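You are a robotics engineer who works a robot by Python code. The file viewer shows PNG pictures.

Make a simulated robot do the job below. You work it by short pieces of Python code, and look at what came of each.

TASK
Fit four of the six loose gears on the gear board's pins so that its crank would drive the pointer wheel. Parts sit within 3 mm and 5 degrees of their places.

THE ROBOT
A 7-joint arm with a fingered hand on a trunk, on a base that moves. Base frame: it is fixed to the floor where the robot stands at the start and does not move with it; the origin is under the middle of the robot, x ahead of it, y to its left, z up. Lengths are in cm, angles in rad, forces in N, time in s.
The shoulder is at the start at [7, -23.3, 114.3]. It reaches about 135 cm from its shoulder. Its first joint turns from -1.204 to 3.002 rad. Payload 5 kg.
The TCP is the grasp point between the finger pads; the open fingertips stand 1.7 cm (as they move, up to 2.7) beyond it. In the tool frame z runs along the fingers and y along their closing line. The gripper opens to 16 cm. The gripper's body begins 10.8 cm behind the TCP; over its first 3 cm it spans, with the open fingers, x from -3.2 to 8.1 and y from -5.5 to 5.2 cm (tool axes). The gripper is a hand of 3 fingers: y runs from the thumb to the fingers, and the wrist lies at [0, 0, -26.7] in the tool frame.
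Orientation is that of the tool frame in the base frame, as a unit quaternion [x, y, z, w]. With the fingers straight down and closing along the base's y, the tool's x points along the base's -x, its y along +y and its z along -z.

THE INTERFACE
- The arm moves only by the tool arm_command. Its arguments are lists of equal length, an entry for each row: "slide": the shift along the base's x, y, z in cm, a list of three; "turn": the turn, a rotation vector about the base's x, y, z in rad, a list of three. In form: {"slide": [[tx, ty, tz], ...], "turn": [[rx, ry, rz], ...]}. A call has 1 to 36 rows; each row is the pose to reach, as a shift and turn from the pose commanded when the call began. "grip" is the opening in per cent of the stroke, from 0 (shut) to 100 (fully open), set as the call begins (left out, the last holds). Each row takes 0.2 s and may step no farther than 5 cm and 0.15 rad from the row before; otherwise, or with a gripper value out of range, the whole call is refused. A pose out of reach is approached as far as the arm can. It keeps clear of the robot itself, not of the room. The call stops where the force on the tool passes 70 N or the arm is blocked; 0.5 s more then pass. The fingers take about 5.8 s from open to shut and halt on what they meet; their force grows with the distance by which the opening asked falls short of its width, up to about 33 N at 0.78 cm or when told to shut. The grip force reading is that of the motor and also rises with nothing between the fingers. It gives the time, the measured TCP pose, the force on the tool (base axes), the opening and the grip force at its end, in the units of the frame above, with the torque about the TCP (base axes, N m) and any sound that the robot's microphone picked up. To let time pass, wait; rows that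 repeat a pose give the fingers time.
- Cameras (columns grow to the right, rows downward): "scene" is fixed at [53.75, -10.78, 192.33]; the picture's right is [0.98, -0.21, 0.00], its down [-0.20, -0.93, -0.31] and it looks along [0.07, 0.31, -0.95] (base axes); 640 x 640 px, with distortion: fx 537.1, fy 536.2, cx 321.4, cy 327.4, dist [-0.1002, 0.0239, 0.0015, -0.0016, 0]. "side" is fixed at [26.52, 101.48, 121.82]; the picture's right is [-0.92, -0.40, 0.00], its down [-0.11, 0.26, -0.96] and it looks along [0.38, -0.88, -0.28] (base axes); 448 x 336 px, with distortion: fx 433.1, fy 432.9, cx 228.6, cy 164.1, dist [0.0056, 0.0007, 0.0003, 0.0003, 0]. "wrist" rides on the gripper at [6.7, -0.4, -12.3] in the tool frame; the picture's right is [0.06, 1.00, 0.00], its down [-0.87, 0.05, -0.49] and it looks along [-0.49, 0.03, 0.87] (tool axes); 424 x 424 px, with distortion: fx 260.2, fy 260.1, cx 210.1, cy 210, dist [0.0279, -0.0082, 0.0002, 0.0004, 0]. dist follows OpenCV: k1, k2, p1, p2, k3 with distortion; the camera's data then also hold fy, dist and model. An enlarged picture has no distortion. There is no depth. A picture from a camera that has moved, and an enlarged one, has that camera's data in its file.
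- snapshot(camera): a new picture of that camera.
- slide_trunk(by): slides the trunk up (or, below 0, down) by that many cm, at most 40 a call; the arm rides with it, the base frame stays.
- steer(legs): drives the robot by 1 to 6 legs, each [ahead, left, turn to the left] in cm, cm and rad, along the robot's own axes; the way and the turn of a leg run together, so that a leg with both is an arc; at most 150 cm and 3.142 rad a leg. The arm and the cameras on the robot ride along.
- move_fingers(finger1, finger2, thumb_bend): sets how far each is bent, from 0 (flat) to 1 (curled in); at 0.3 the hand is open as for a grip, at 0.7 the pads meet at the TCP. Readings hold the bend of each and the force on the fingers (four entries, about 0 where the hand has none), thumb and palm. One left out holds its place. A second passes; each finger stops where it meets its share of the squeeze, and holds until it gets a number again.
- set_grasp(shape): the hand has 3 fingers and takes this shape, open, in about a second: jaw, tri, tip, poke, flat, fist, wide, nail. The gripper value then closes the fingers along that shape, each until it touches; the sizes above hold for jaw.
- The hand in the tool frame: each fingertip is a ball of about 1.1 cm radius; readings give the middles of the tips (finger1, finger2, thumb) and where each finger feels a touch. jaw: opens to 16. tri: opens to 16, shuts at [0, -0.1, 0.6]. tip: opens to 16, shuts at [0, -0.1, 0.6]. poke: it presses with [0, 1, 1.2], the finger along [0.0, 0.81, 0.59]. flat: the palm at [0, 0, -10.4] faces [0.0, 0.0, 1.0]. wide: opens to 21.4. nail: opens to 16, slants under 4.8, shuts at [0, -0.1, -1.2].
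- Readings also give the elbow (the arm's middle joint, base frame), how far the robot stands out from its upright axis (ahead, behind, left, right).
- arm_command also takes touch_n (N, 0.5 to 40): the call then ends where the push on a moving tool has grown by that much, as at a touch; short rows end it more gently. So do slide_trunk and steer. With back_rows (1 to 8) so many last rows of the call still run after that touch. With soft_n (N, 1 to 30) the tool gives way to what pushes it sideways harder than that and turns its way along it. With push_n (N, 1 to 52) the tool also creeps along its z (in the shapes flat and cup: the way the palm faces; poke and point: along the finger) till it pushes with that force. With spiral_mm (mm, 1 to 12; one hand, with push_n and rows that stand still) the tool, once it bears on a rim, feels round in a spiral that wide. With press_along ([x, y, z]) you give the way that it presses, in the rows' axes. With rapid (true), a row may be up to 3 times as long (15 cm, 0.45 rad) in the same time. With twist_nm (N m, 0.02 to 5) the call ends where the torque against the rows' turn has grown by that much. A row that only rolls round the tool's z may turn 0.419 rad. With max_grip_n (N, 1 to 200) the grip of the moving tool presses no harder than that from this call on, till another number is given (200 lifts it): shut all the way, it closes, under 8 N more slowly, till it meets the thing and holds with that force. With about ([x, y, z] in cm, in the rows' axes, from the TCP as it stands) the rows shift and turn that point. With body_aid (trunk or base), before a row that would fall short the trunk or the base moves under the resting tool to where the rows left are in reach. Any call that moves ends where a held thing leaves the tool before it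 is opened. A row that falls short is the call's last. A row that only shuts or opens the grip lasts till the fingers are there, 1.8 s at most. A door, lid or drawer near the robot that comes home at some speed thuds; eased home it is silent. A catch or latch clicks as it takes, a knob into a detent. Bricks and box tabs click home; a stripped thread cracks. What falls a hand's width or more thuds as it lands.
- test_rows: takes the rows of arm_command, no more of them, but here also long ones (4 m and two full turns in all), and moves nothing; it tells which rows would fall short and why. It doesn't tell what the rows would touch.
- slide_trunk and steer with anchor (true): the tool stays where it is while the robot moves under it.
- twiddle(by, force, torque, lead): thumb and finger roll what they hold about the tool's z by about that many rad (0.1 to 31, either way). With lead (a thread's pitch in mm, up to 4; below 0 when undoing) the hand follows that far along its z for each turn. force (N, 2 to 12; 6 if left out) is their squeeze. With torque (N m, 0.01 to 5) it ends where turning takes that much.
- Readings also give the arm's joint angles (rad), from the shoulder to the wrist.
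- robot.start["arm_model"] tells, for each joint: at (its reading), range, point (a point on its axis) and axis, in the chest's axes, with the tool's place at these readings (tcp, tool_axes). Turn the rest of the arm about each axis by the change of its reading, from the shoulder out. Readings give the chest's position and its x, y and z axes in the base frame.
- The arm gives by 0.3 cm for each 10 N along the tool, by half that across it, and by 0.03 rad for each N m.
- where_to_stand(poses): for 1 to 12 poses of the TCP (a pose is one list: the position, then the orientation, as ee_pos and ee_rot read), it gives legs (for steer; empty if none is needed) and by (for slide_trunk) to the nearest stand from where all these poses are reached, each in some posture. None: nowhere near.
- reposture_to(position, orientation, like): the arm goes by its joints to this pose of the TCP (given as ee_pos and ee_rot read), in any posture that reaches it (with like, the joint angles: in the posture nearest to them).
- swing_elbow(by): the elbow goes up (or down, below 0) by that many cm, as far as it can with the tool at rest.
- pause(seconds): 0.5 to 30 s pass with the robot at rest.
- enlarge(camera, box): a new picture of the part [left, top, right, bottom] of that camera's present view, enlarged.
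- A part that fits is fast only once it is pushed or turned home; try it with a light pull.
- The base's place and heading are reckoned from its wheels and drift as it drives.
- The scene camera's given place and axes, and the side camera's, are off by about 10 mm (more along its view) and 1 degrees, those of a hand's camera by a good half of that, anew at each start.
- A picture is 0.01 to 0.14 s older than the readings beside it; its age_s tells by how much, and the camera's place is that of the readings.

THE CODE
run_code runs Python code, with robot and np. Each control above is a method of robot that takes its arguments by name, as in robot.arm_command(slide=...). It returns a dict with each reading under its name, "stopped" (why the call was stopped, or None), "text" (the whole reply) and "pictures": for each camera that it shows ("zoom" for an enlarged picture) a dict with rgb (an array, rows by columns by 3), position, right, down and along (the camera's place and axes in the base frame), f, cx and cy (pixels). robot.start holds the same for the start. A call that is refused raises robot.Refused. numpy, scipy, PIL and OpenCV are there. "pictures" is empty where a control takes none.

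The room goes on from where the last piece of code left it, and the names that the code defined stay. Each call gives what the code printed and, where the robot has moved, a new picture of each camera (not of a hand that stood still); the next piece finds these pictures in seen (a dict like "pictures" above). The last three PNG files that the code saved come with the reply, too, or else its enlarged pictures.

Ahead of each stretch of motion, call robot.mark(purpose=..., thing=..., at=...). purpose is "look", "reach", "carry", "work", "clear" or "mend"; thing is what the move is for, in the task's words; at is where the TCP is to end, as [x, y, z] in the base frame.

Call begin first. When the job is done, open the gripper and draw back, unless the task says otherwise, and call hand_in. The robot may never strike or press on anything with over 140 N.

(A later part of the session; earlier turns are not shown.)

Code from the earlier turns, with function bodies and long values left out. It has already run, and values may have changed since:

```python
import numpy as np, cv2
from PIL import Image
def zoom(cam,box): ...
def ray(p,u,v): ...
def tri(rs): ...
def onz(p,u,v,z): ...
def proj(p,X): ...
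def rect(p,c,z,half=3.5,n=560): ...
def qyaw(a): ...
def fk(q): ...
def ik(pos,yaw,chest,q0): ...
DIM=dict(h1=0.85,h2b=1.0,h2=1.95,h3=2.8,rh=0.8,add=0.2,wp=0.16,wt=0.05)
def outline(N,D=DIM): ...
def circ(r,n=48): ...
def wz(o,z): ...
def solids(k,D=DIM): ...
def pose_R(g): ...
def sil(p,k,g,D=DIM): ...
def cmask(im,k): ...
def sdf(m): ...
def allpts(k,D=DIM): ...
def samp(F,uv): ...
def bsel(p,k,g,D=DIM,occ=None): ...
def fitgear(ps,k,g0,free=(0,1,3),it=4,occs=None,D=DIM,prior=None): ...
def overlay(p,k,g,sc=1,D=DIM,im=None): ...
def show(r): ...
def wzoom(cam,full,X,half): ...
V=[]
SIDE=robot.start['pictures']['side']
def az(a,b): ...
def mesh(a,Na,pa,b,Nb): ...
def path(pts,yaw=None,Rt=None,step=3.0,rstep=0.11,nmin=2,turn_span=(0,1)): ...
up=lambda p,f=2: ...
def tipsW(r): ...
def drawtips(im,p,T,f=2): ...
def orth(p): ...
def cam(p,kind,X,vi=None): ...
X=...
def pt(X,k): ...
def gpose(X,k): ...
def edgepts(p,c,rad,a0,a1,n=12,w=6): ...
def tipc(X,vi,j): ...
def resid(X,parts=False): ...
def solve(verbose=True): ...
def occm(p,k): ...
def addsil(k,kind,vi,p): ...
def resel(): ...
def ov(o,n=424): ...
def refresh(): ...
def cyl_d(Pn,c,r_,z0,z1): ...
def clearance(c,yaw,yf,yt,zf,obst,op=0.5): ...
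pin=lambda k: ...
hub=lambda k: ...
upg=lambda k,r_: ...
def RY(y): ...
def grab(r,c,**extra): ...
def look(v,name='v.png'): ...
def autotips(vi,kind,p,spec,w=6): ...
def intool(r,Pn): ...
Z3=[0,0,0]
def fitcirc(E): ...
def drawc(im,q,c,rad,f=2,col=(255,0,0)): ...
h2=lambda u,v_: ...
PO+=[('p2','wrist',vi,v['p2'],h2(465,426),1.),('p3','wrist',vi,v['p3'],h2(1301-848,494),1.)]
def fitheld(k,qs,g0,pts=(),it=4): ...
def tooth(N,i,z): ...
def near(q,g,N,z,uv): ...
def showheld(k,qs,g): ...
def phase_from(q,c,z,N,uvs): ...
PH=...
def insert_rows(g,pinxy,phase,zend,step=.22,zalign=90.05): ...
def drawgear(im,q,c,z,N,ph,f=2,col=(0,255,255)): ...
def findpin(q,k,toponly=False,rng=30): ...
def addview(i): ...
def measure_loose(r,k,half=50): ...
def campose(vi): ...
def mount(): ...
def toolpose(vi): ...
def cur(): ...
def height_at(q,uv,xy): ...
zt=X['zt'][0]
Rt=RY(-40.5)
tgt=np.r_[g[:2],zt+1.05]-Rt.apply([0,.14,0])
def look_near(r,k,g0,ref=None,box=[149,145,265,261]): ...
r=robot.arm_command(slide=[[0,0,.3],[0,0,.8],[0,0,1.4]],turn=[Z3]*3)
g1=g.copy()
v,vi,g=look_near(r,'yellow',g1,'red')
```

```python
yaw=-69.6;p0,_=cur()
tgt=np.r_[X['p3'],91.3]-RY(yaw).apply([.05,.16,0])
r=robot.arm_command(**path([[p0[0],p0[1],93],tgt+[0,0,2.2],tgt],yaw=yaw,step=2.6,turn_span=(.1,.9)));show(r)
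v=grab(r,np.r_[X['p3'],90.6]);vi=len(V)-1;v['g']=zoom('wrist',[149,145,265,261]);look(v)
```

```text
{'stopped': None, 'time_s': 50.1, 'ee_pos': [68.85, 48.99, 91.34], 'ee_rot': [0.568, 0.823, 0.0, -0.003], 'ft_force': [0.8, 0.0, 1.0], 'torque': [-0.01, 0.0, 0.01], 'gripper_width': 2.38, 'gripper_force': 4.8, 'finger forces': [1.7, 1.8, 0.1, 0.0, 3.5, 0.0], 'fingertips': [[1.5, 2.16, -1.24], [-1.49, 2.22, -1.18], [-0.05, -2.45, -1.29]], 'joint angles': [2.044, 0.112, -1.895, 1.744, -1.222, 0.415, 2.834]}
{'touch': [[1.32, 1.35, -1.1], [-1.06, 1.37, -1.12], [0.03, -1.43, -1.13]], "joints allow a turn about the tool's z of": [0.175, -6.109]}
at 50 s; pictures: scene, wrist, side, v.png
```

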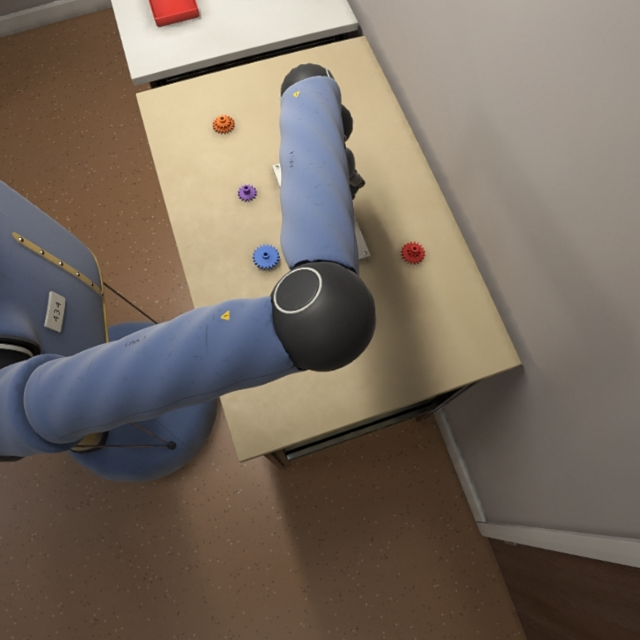

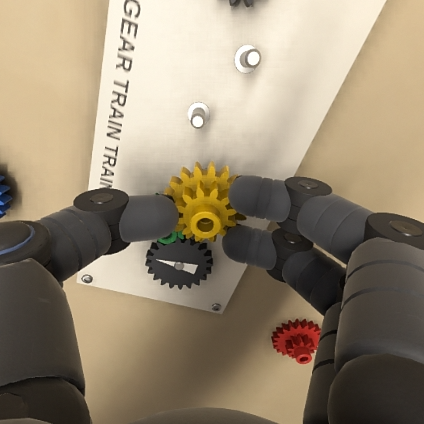

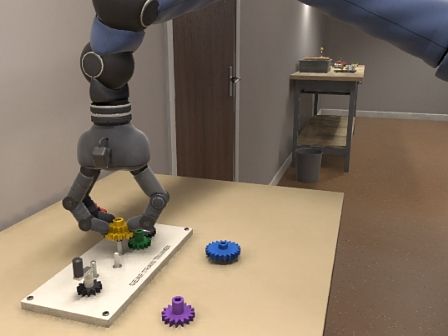

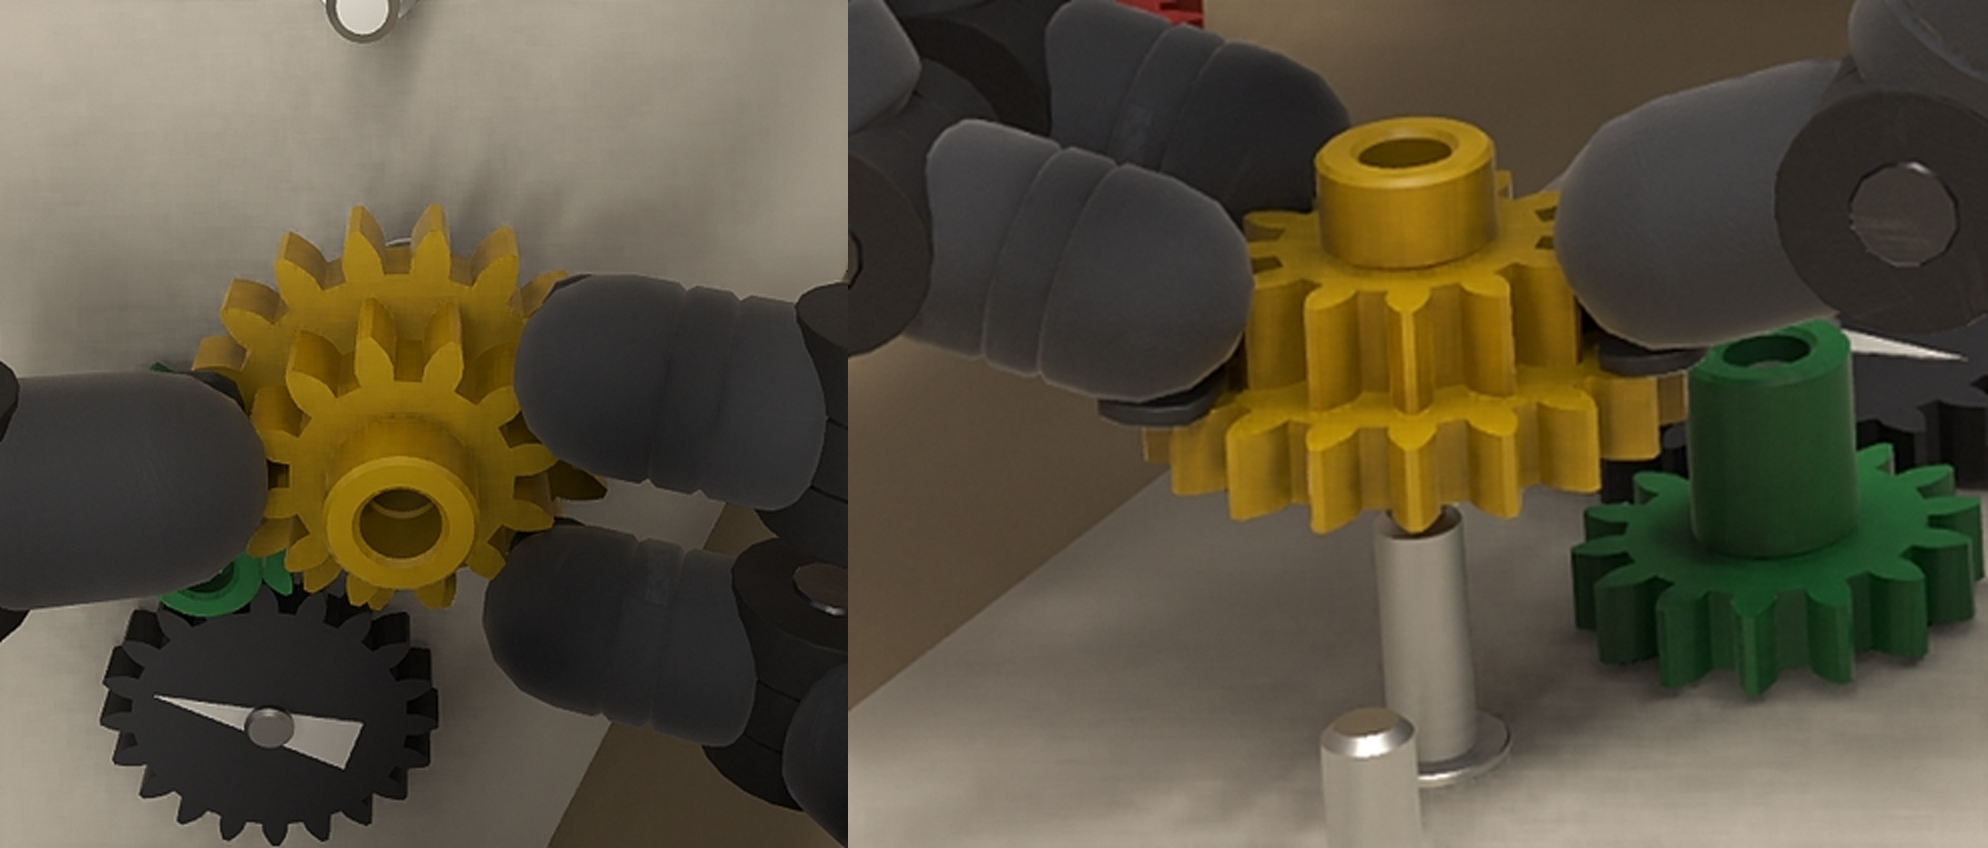

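```python
def addpins(v,vi,ks):
    qf=cam(v['full'],'wrist',X,vi)
    for k in ks:
        v[k]=wzoom('wrist',qf,pt(X,k),35);uv,d=findpin(cam(v[k],'wrist',X,vi),k,rng=36);print(k,d);PO.append((k,'wrist',vi,v[k],uv,1.))
addpins(v,vi,('p1','p2'));PO.append(('ptr','wrist',vi,v['tips'],h2(269,729),1.5))
solve(False)
v['red']=zoom('wrist',[262,306,332,376]);addsil('red','wrist',vi,v['red'])
for _ in range(2): resel();solve(False)
refresh();print(X['n%d'%vi].round(3))
def findbore(q,g,rng=14):
    im=cv2.GaussianBlur(q['rgb'].max(2).astype(np.float32),(0,0),0.8);R=pose_R(g)
    P3=lambda r_,z:proj(q,wz(circ(r_),z)@R.T+g[:3]);h=DIM['h3']
    prs=[(P3(.415,h-.08),P3(.445,h-.08)),(P3(.495,h),P3(.525,h)),(P3(.705,h),P3(.735,h)),(P3(.785,h-.08),P3(.815,h-.08))]
    sc=lambda d:sum(np.sqrt(np.abs(samp(im,a+d)-samp(im,b+d))).sum() for a,b in prs)
    best=max((np.array([i,j],float) for i in range(-rng,rng+1) for j in range(-rng,rng+1)),key=sc)
    best=max((best+[i,j] for i in np.arange(-1,1.1,.25) for j in np.arange(-1,1.1,.25)),key=sc)
    return proj(q,R@[0,0,h]+g[:3])[0]+best
def fit2(k,qs,g0):
    g=fitheld(k,qs,g0);g=fitheld(k,qs,g,[(0,[0,0,DIM['h3']],findbore(qs[0],g))]);showheld(k,qs,g);return g
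# check the heights on a picture where yellow lay flat
q8=cam(V[8]['yellow'],'wrist',X,8);gg=gpose(X,'yellow');print('h3 est',height_at(q8,findbore(q8,gg),gg[:2])[0]-gg[2])
qs=[cam(v['g'],'wrist',X,vi),cam(v['side'],'side',X)]
g=fit2('yellow',qs,np.r_[X['p3'],90.55,np.radians(6.5),0,0])
sg_=cam(wzoom('side',cam(SIDE,'side',X),np.r_[X['p4'],88.5],24),'side',X)
gg,e,n=fitgear([sg_],'green',np.r_[X['p4'],87.3,np.radians(PH['green']),0,0],free=(0,2,3),occs=[occm(sg_,'green')]);print(gg[:3],np.degrees(gg[3]),e,X['p4'])
print('pin',X['p3'],X['zp'],'target phase',mesh('p4',14,np.degrees(gg[3]),'p3',18))
```

```text
p1 [ 10. -26.]
p2 [  6.  -21.5]
[ 0.023 -0.136 -0.006 -0.001  0.    -0.   ]
h3 est 2.721484889007243
yellow pos [68.973 49.12  90.551] phase,tilt [ 6.76  0.7  -0.48] sd [0.013 0.017 0.024] [0.36 0.69 0.59] [135, 123]
yellow pos [68.973 49.119 90.546] phase,tilt [ 6.77  0.83 -0.3 ] sd [0.013 0.017 0.021] [0.34 0.47 0.38] [134, 126]
[67.6471723  45.45372544 87.24145531] -13.348100650896491 2.4637696366155137 [67.72173609 45.45372544]
pin [68.97402563 49.25302301] [89.66390138] target phase 7.950249904031864
at 50 s; pictures: g.png
```

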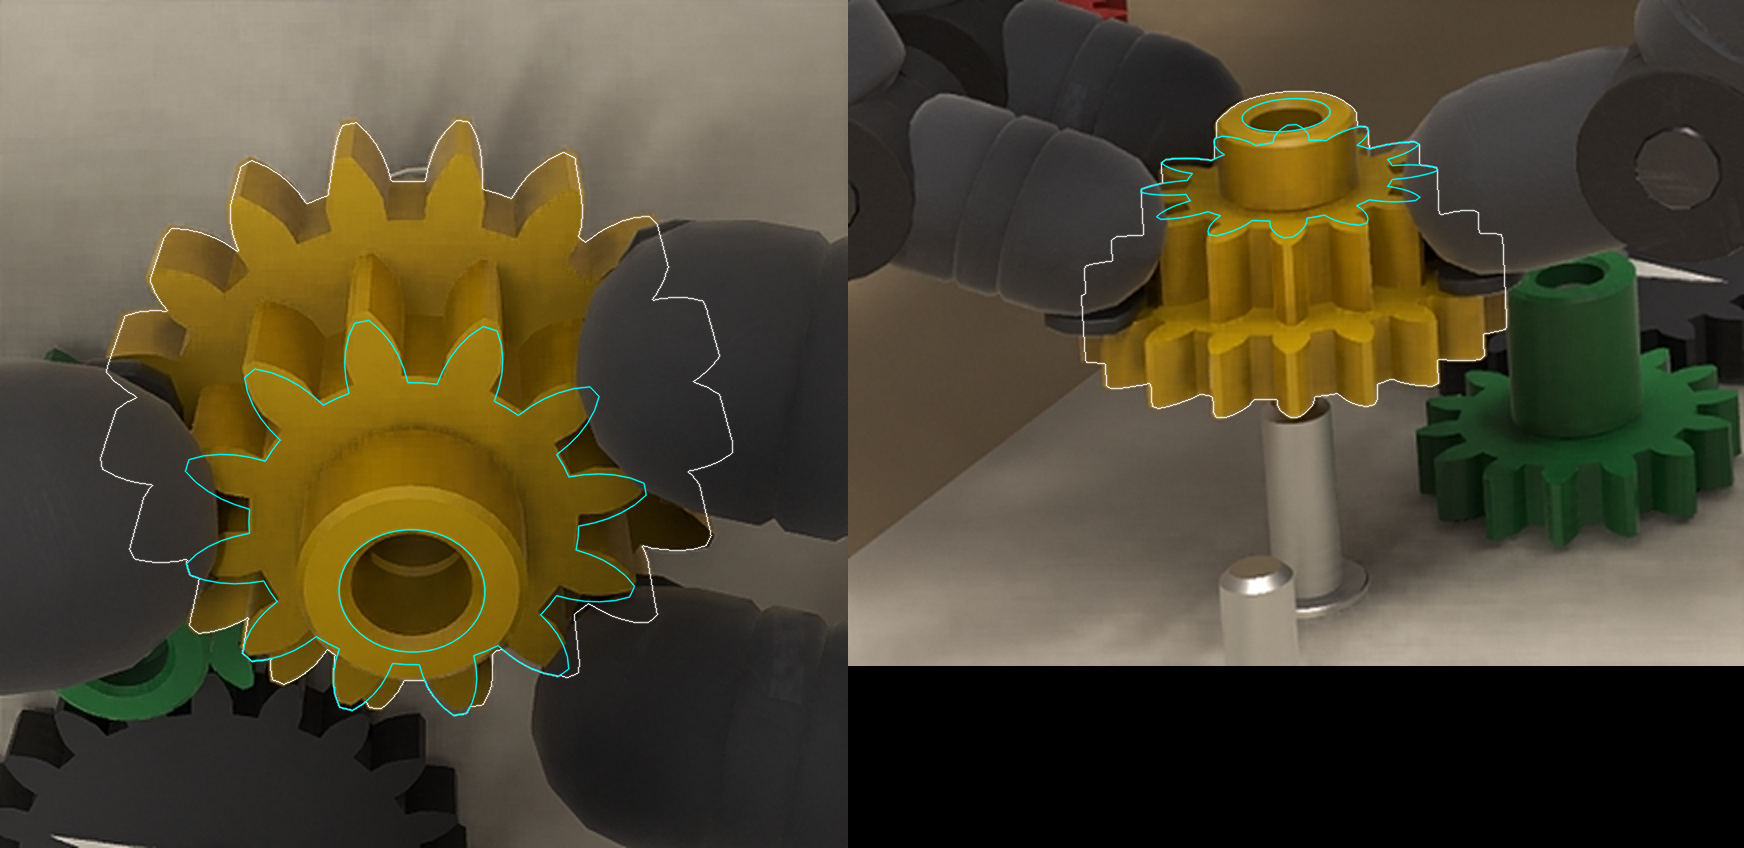

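```python
q=qs[1];im=up(q,4)
for k in ('p2','p3'):
    drawc(im,q,pt(X,k),.28,4);drawc(im,q,pt(X,k)-[0,0,.12],.4,4);drawc(im,q,np.r_[X[k],X['zp'][0]-2.4],.7,4)
gg=np.r_[X['p4'],X['zp'][0]-2.4,np.radians(PH['green']),0,0]
im=overlay(q,'green',gg,4,im=im)
Image.fromarray(im).save('s.png')
print([(n,x.round(1).tolist()) for n,x in resid(X,True) if n[0]=='pt' and n[1][0]=='p'])
```

```text
[(('pt', 'p1', 'scene', None), [0.2, 0.1]), (('pt', 'p1', 'side', None), [-0.2, 0.2]), (('pt', 'p2', 'scene', None), [-0.2, 0.3]), (('pt', 'p2', 'side', None), [-0.1, 0.1]), (('pt', 'p3', 'scene', None), [-0.4, 0.0]), (('pt', 'p3', 'side', None), [-0.3, -0.2]), (('pt', 'p4', 'scene', None), [-0.5, -0.0]), (('pt', 'p4', 'side', None), [-0.6, 0.1]), (('pt', 'ptr', 'scene', None), [-0.6, -0.2]), (('pt', 'ptr', 'side', None), [-0.2, 0.4]), (('pt', 'purple', 'scene', None), [0.4, 0.3]), (('pt', 'purple', 'side', None), [0.2, 1.0]), (('pt', 'ptr', 'wrist', 1), [0.1, 0.2]), (('pt', 'p2', 'wrist', 4), [0.1, 0.0]), (('pt', 'p3', 'wrist', 4), [0.0, 0.2]), (('pt', 'p2', 'wrist', 6), [-0.1, -0.2]), (('pt', 'p3', 'wrist', 6), [0.0, -0.2]), (('pt', 'p4', 'wrist', 6), [-0.0, 0.2]), (('pt', 'p1', 'wrist', 15), [-0.1, -0.0]), (('pt', 'p2', 'wrist', 15), [0.1, 0.2]), (('pt', 'ptr', 'wrist', 15), [0.1, 0.4])]
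at 50 s; pictures: s.png
```

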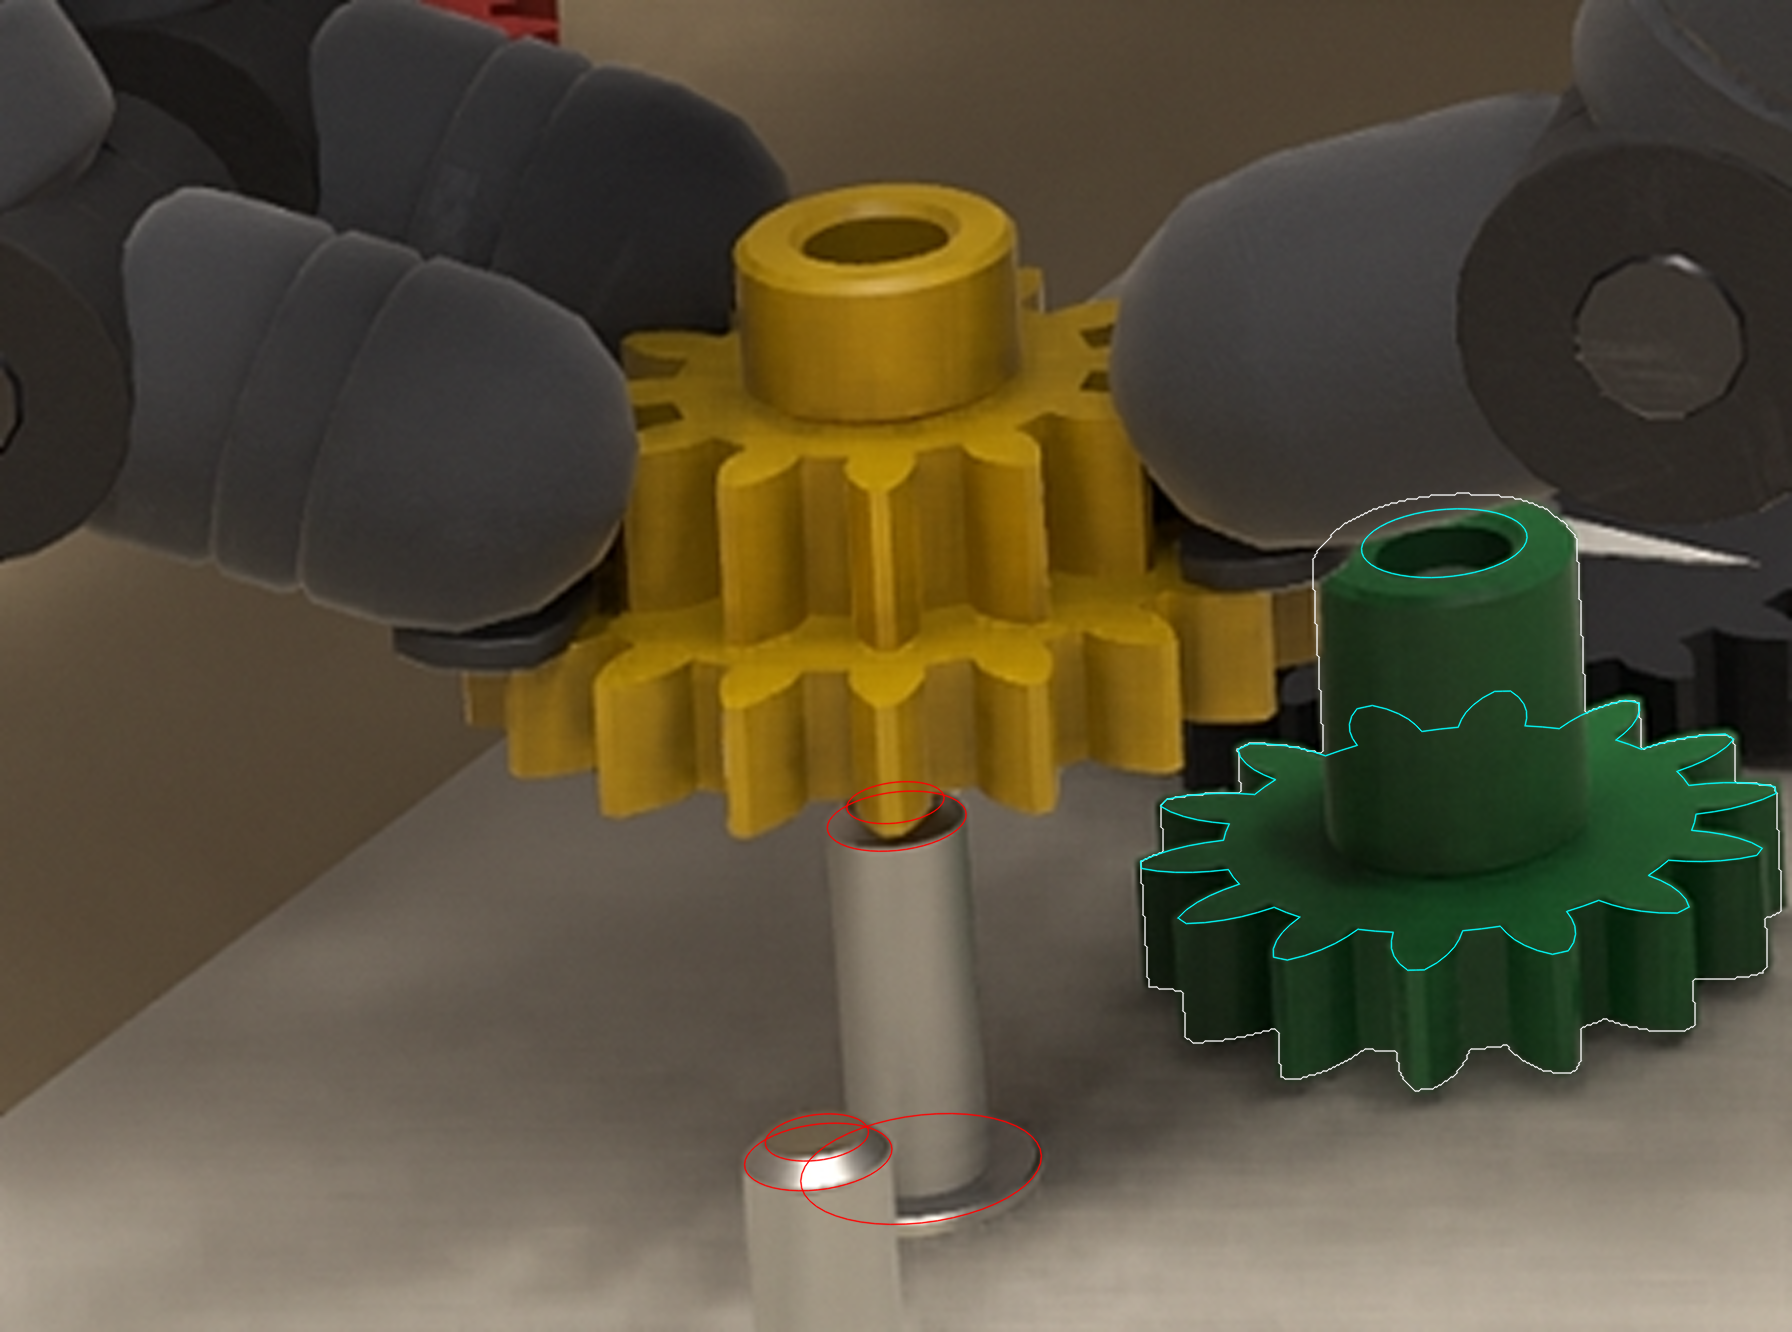

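```python
ZB=X['zp'][0]-2.4
g2=g.copy();g2[4:]*=.7
rows=insert_rows(g2,X['p3']+[0,-.012],6.6,ZB-.1);print(len(rows['slide']),rows['slide'][-1],rows['turn'][-1],rows['about'])
r=robot.arm_command(**rows,touch_n=3.5);show(r)
v=grab(r,np.r_[X['p3'],89]);vi=len(V)-1;v['g']=zoom('wrist',[149,145,265,261]);look(v)
```

```text
17 [0.0007, 0.1216, -3.3825] [-0.01018, 0.00364, -0.00302] [0.121, 0.112, -0.846]
{'stopped': "stopped in row 17: the force on the tool changed by as much as was asked; the commanded pose now lies on the row's line, as far along as the tool got", 'time_s': 54.2, 'ee_pos': [68.94, 49.21, 88.04], 'ee_rot': [0.571, 0.821, -0.004, -0.002], 'ft_force': [-1.5, -1.4, 1.8], 'torque': [0.05, 0.01, 0.0], 'gripper_width': 2.44, 'gripper_force': 5.0, 'finger forces': [1.8, 2.0, 0.0, 0.0, 4.9, 0.0], 'fingertips': [[1.5, 2.16, -1.24], [-1.49, 2.22, -1.18], [0.02, -2.41, -1.42]], 'joint angles': [2.009, 0.098, -1.92, 1.74, -1.204, 0.382, 2.848]}
{'touch': [[1.24, 1.4, -0.73], [-1.16, 1.36, -1.08], [0.01, -1.45, -1.23]], "joints allow a turn about the tool's z of": [0.175, -6.109], 'stopped in row 17': "the force on the tool changed by as much as was asked; the commanded pose now lies on the row's line, as far along as the tool got"}
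at 54 s; pictures: scene, wrist, side, v.png
```

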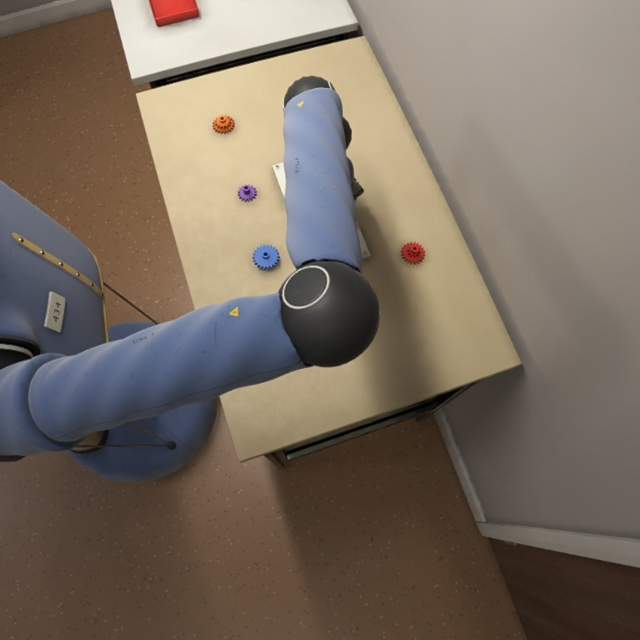

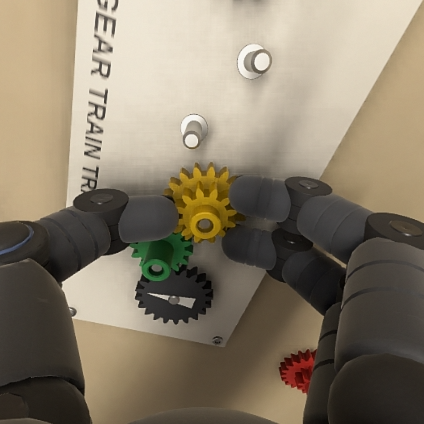

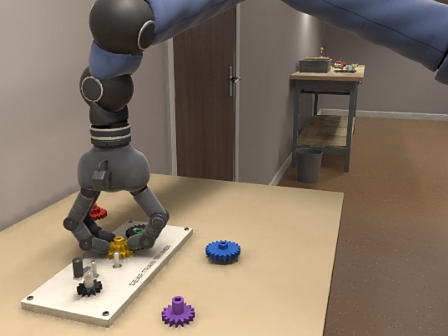

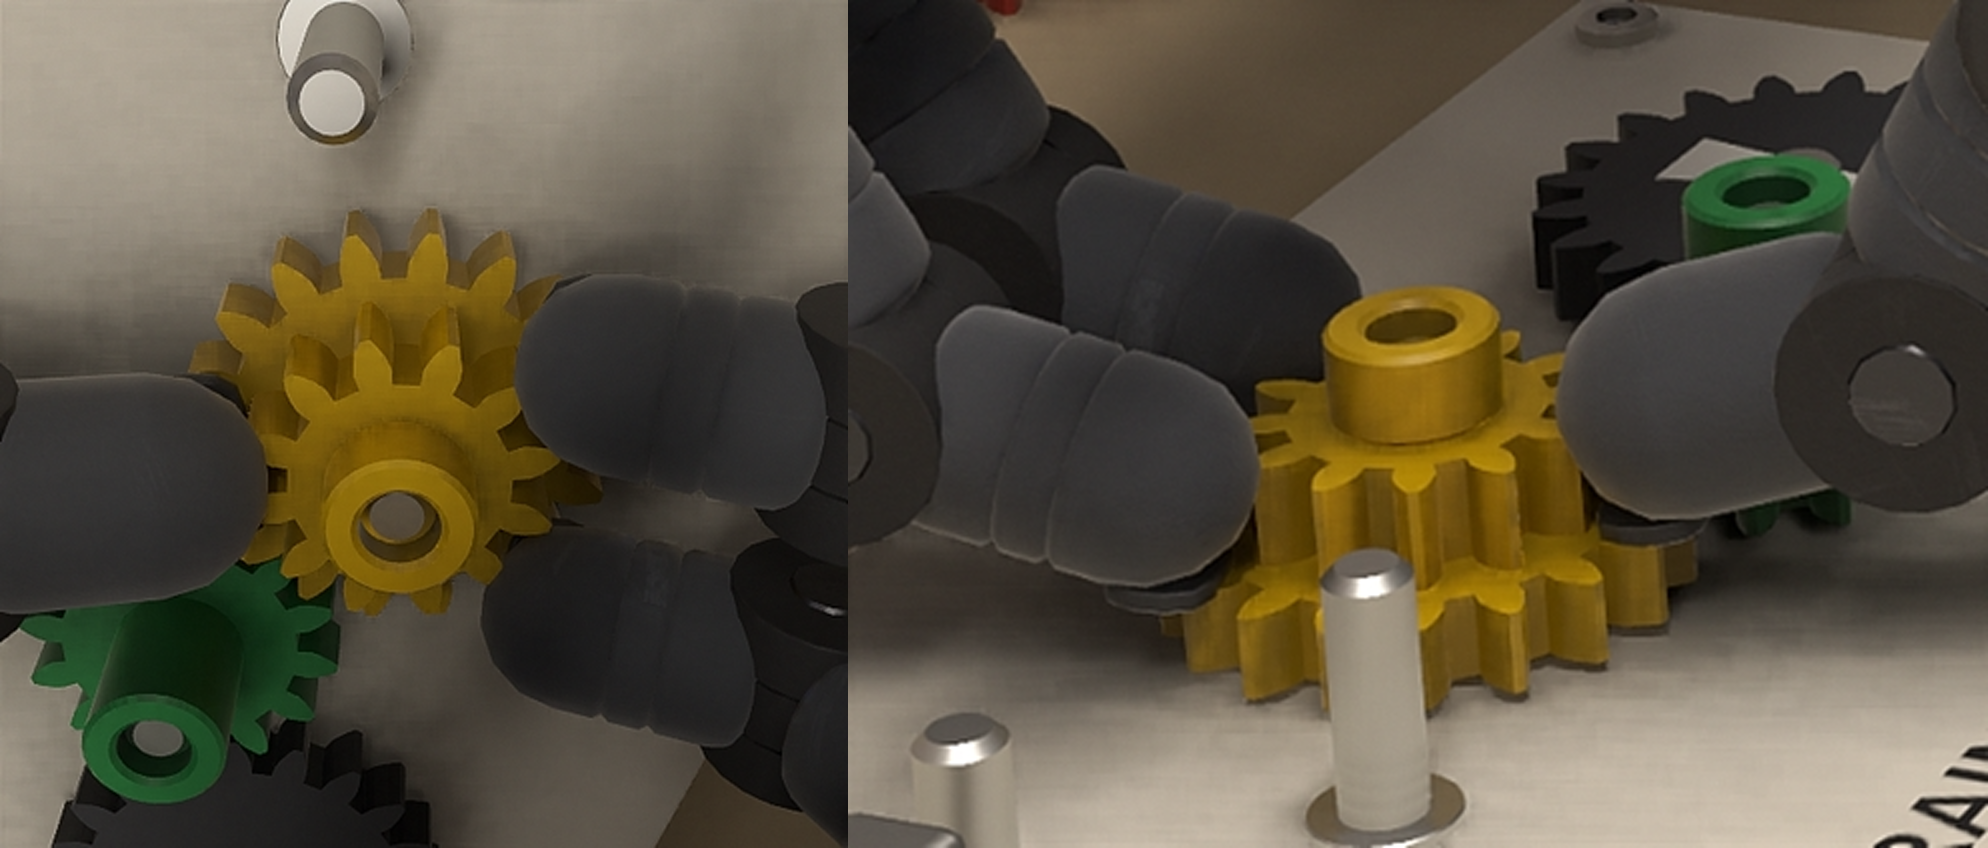

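```python
p0,_=cur()
robot.mark(purpose='clear',thing='yellow gear',at=(p0+[0,0,4.5]).round(2).tolist())
r=robot.arm_command(slide=[[0,0,z] for z in (.05,.1,.15,.4,1.0,2.0,3.1,4.0,4.5)],turn=[Z3]*9,grip=22);show(r)
v=grab(r,np.r_[X['p3'],88.5]);vi=len(V)-1;v['g']=wzoom('wrist',cam(v['full'],'wrist',X,vi),np.r_[X['p3']+[-.3,-1],88.4],62)
addpins(v,vi,('p1','p2'));solve(False);refresh()
qs=[cam(v['g'],'wrist',X,vi),cam(v['side'],'side',X)]
g=fit2('yellow',qs,np.r_[X['p3'],ZB,np.radians(6.6),0,0]);PH['yellow']=np.degrees(g[3]);print(X['p3'],X['zp']-2.4)
pr=mesh('crank',12,PH['crank'],'p1',20)
print('blue from yellow',mesh('p3',12,PH['yellow'],'p2',22))
for i in range(2): print('red',pr+18*i,'blue',mesh('p1',10,pr+18*i,'p2',22))
print(X['red'],np.degrees(X['red'][2]))
```

```text
{'stopped': None, 'time_s': 57.2, 'ee_pos': [68.87, 49.16, 92.47], 'ee_rot': [0.571, 0.821, -0.004, -0.002], 'ft_force': [0.2, 0.3, -0.1], 'torque': [0.0, 0.01, -0.01], 'gripper_width': 3.56, 'gripper_force': 0.2, 'finger forces': [0.0, 0.0, 0.1, 0.0, 0.1, 0.1], 'fingertips': [[1.55, 2.74, -1.16], [-1.47, 2.84, -1.2], [0.0, -2.99, -1.32]], 'joint angles': [2.051, 0.105, -1.883, 1.73, -1.246, 0.435, 2.831]}
{"joints allow a turn about the tool's z of": [0.175, -6.109]}
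p1 [ 12. -15.]
p2 [ 11.  -13.5]
yellow pos [68.994 49.277 87.274] phase,tilt [ 5.59 -0.71 -0.02] sd [0.018 0.022 0.026] [0.41 0.8  0.71] [261, 196]
yellow pos [68.992 49.279 87.278] phase,tilt [ 5.6  -0.75 -0.16] sd [0.017 0.021 0.021] [0.4  0.52 0.47] [261, 194]
[68.98583674 49.27938953] [87.2611949]
blue from yellow 13.126748433018346
red 1.5205310110782335 blue 13.539138608510626
red 19.520531011078234 blue 5.357320426692439
[85.83458241 36.05512996  1.49060158] 85.40517949810479
at 57 s; pictures: scene, wrist, side, g.png
```

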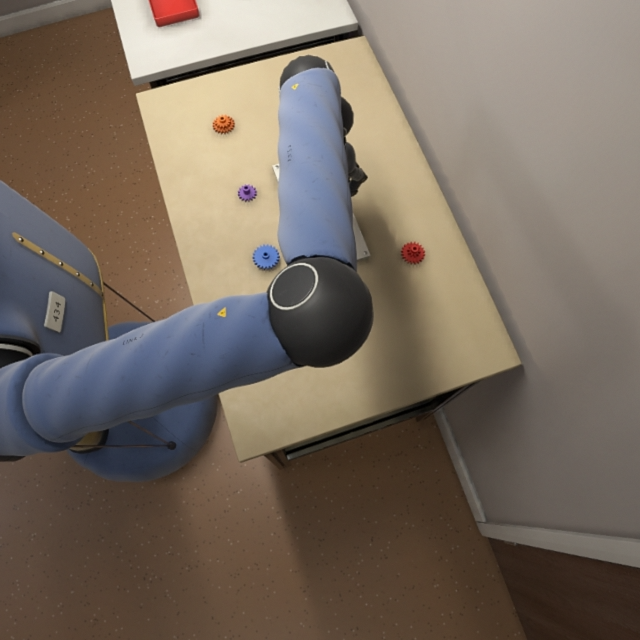

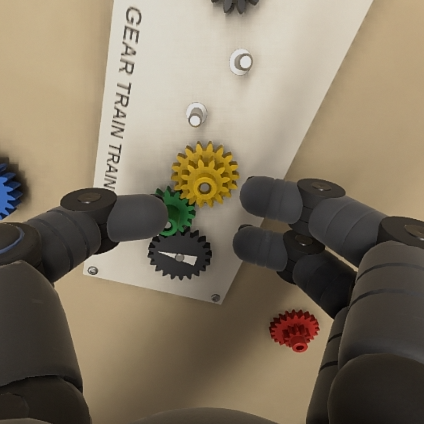

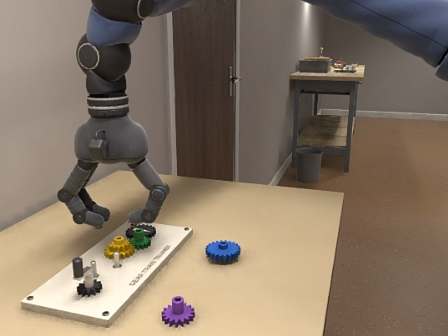

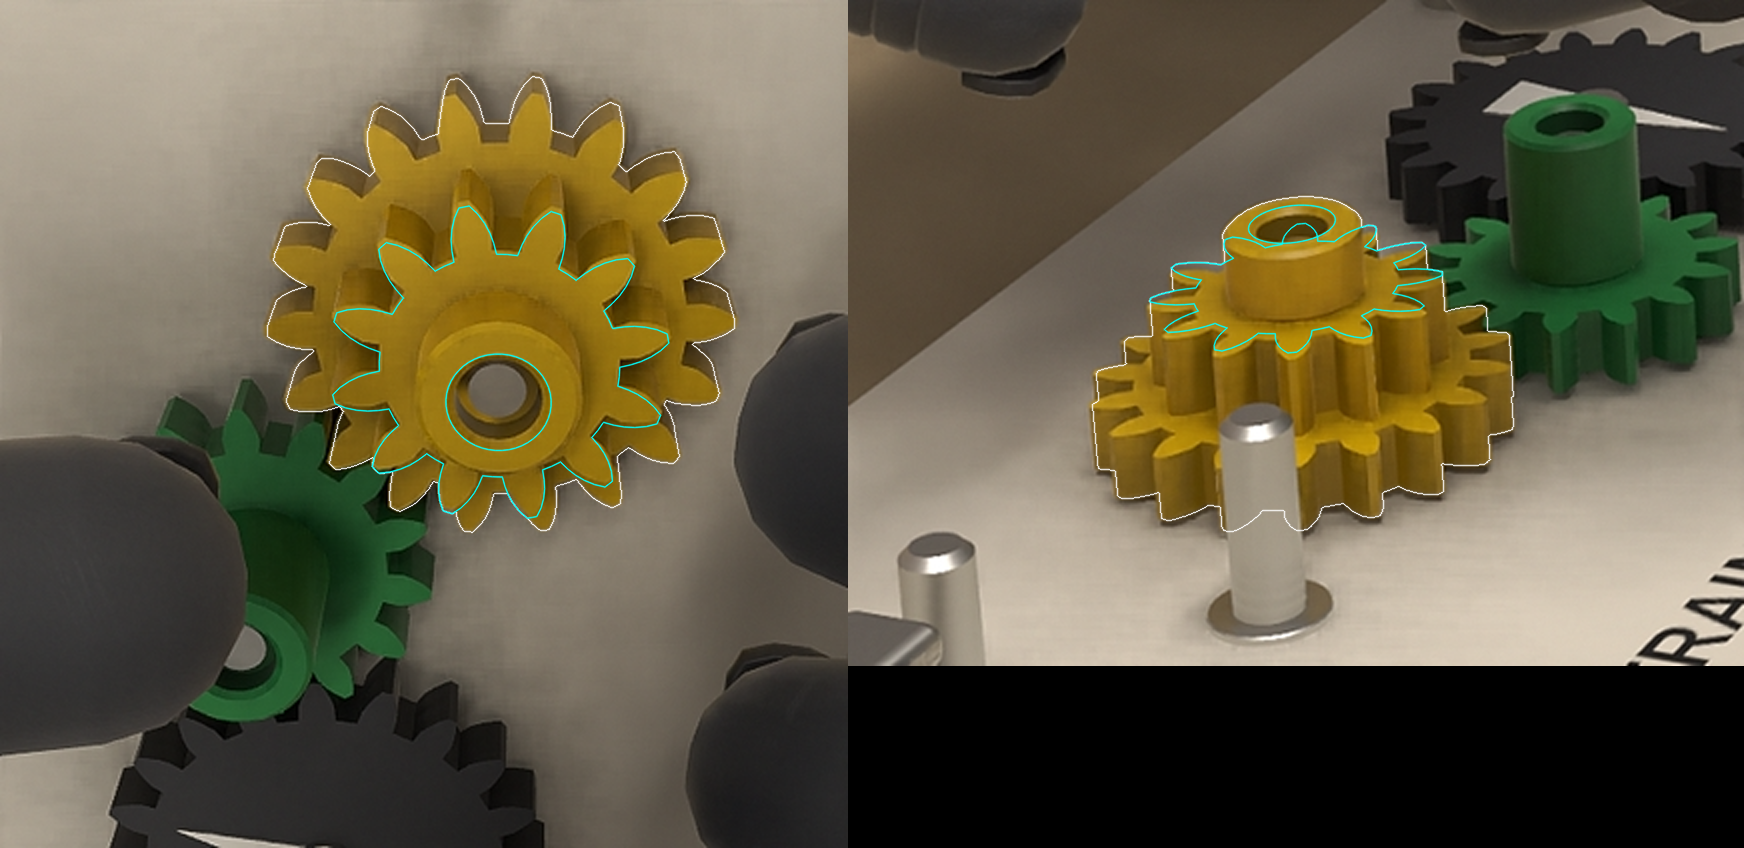

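```python
zt=X['zt'][0];Rt=RY(-58.6)
tgt=np.r_[X['red'][:2],zt+1.0]-Rt.apply([.02,.2,0])
robot.mark(purpose='reach',thing='red gear',at=tgt.round(2).tolist())
r=robot.arm_command(**path([tgt+[0,0,6],tgt+[0,0,2.8]],Rt=Rt,step=3.0,turn_span=(0,.85)),grip=18);show(r)
v,vi=measure_loose(r,'red',58);print(cur()[0],tgt)
```

```text
{'stopped': None, 'time_s': 60.0, 'ee_pos': [85.66, 35.9, 89.58], 'ee_rot': [0.491, 0.871, 0.0, 0.002], 'ft_force': [-0.9, -0.1, -0.1], 'torque': [0.0, -0.02, 0.0], 'gripper_width': 2.93, 'gripper_force': 0.1, 'finger forces': [0.0, 0.0, 0.1, 0.1, 0.1, 0.1], 'fingertips': [[1.51, 2.49, -1.18], [-1.49, 2.48, -1.13], [0.09, -2.67, -1.3]], 'joint angles': [2.035, 0.185, -2.107, 1.459, -1.183, 0.492, 2.269]}
{"joints allow a turn about the tool's z of": [0.698, -5.411]}
noise [-0.045 -0.059 -0.009 -0.001  0.    -0.   ] red [85.84  36.06   1.491] zt [85.84890125] err 0.76
[85.65989776 35.89837421 89.66146815] [85.67429244 35.93385702 86.85274931]
at 60 s; pictures: scene, wrist, side, g.png
```

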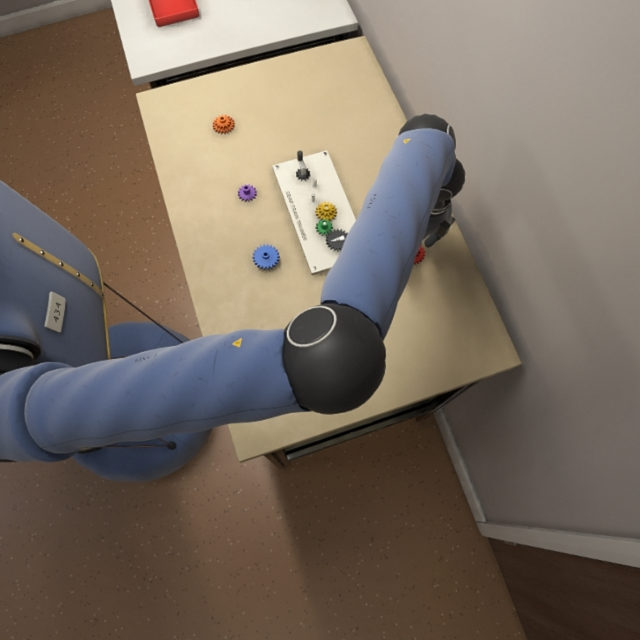

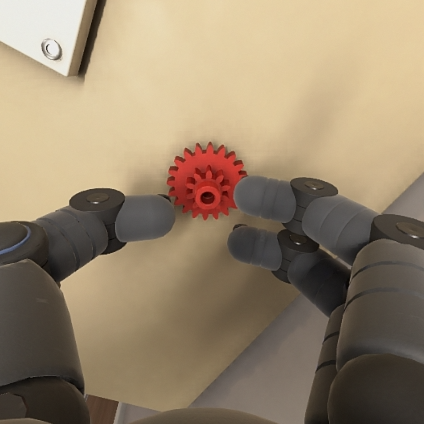

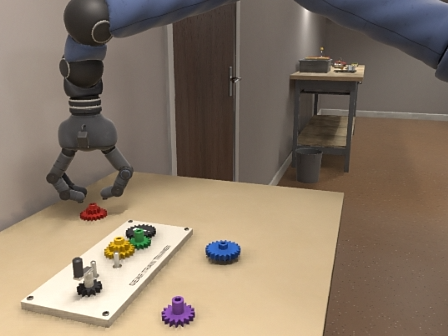

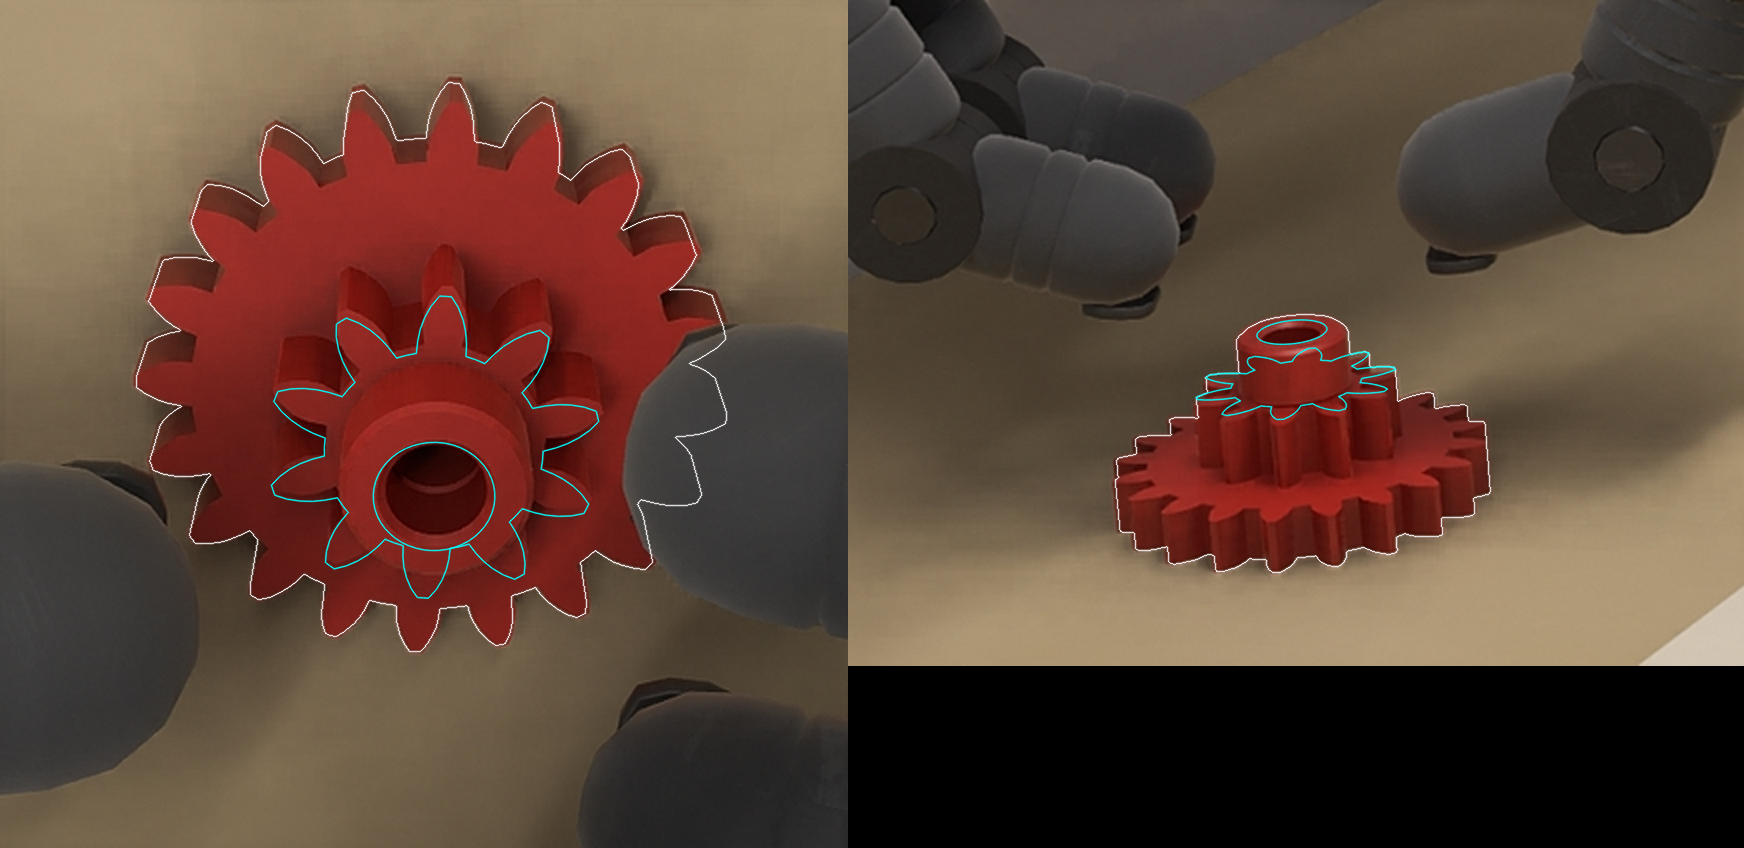

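```python
zt=X['zt'][0]
tgt=np.r_[X['red'][:2],zt+.95]-Rt.apply([.02,.2,0])
r=robot.arm_command(**path([tgt+[0,0,1.5],tgt],Rt=Rt,step=.6,turn_span=(0,.5)),touch_n=3);show(r)
if not r['stopped']:
    r=robot.arm_command(slide=[Z3]*3,turn=[Z3]*3,push_n=3);show(r)
    r=robot.arm_command(slide=[Z3]*7,turn=[Z3]*7,push_n=3,grip=0,max_grip_n=5);show(r)
v,vi,g=look_near(r,'red',gpose(X,'red'))
```

```text
{'stopped': None, 'time_s': 61.8, 'ee_pos': [85.71, 35.98, 86.79], 'ee_rot': [0.487, 0.874, -0.002, 0.001], 'ft_force': [0.1, 0.7, -0.4], 'torque': [0.03, -0.01, -0.03], 'gripper_width': 2.93, 'gripper_force': 0.1, 'finger forces': [0.1, 0.1, 0.1, 0.1, 0.0, 0.0], 'fingertips': [[1.51, 2.49, -1.18], [-1.49, 2.48, -1.13], [0.09, -2.67, -1.3]], 'joint angles': [2.0, 0.187, -2.108, 1.463, -1.168, 0.457, 2.269]}
{"joints allow a turn about the tool's z of": [0.698, -5.411]}
{'stopped': None, 'time_s': 62.6, 'ee_pos': [85.68, 35.99, 86.62], 'ee_rot': [0.487, 0.874, -0.001, 0.001], 'ft_force': [-0.6, 0.8, 3.0], 'torque': [-0.01, 0.04, 0.01], 'gripper_width': 2.95, 'gripper_force': 0.0, 'finger forces': [0.7, 0.3, 0.0, 0.0, 1.7, 0.1], 'fingertips': [[1.51, 2.49, -1.18], [-1.49, 2.48, -1.13], [0.09, -2.67, -1.3]], 'joint angles': [1.998, 0.187, -2.108, 1.461, -1.168, 0.456, 2.269]}
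{'mean force': [0.26, 0.11, 0.8], 'touch': [[1.82, 1.8, -0.15], [-1.05, 1.86, -0.15], [-0.04, -2.46, -0.22]], "joints allow a turn about the tool's z of": [0.698, -5.411]}
{'stopped': None, 'time_s': 64.8, 'ee_pos': [85.7, 36.0, 86.58], 'ee_rot': [0.487, 0.874, -0.001, 0.001], 'ft_force': [0.1, 0.5, 3.2], 'torque': [0.01, -0.01, -0.05], 'gripper_width': 1.95, 'gripper_force': 5.3, 'finger forces': [1.8, 2.0, 0.0, 0.0, 4.3, 0.0], 'fingertips': [[1.51, 1.9, -1.23], [-1.5, 1.83, -1.23], [0.04, -2.17, -1.43]], 'joint angles': [1.997, 0.187, -2.108, 1.461, -1.168, 0.456, 2.269]}
{'mean force': [-0.12, -0.29, 3.02], 'touch': [[1.22, 1.28, -0.9], [-1.25, 1.28, -0.79], [-0.03, -1.47, -0.93]], "joints allow a turn about the tool's z of": [0.698, -5.411]}
red pos [85.795 36.056 85.893] phase,tilt [85.51 -0.86 -0.38] sd [0.012 0.015 0.024] [0.26 0.53 0.6 ] [142, 156]
tool [85.66 35.96 86.64] gear in tool [0.01 0.17 0.74]
at 65 s; pictures: scene, wrist, side, g.png
```

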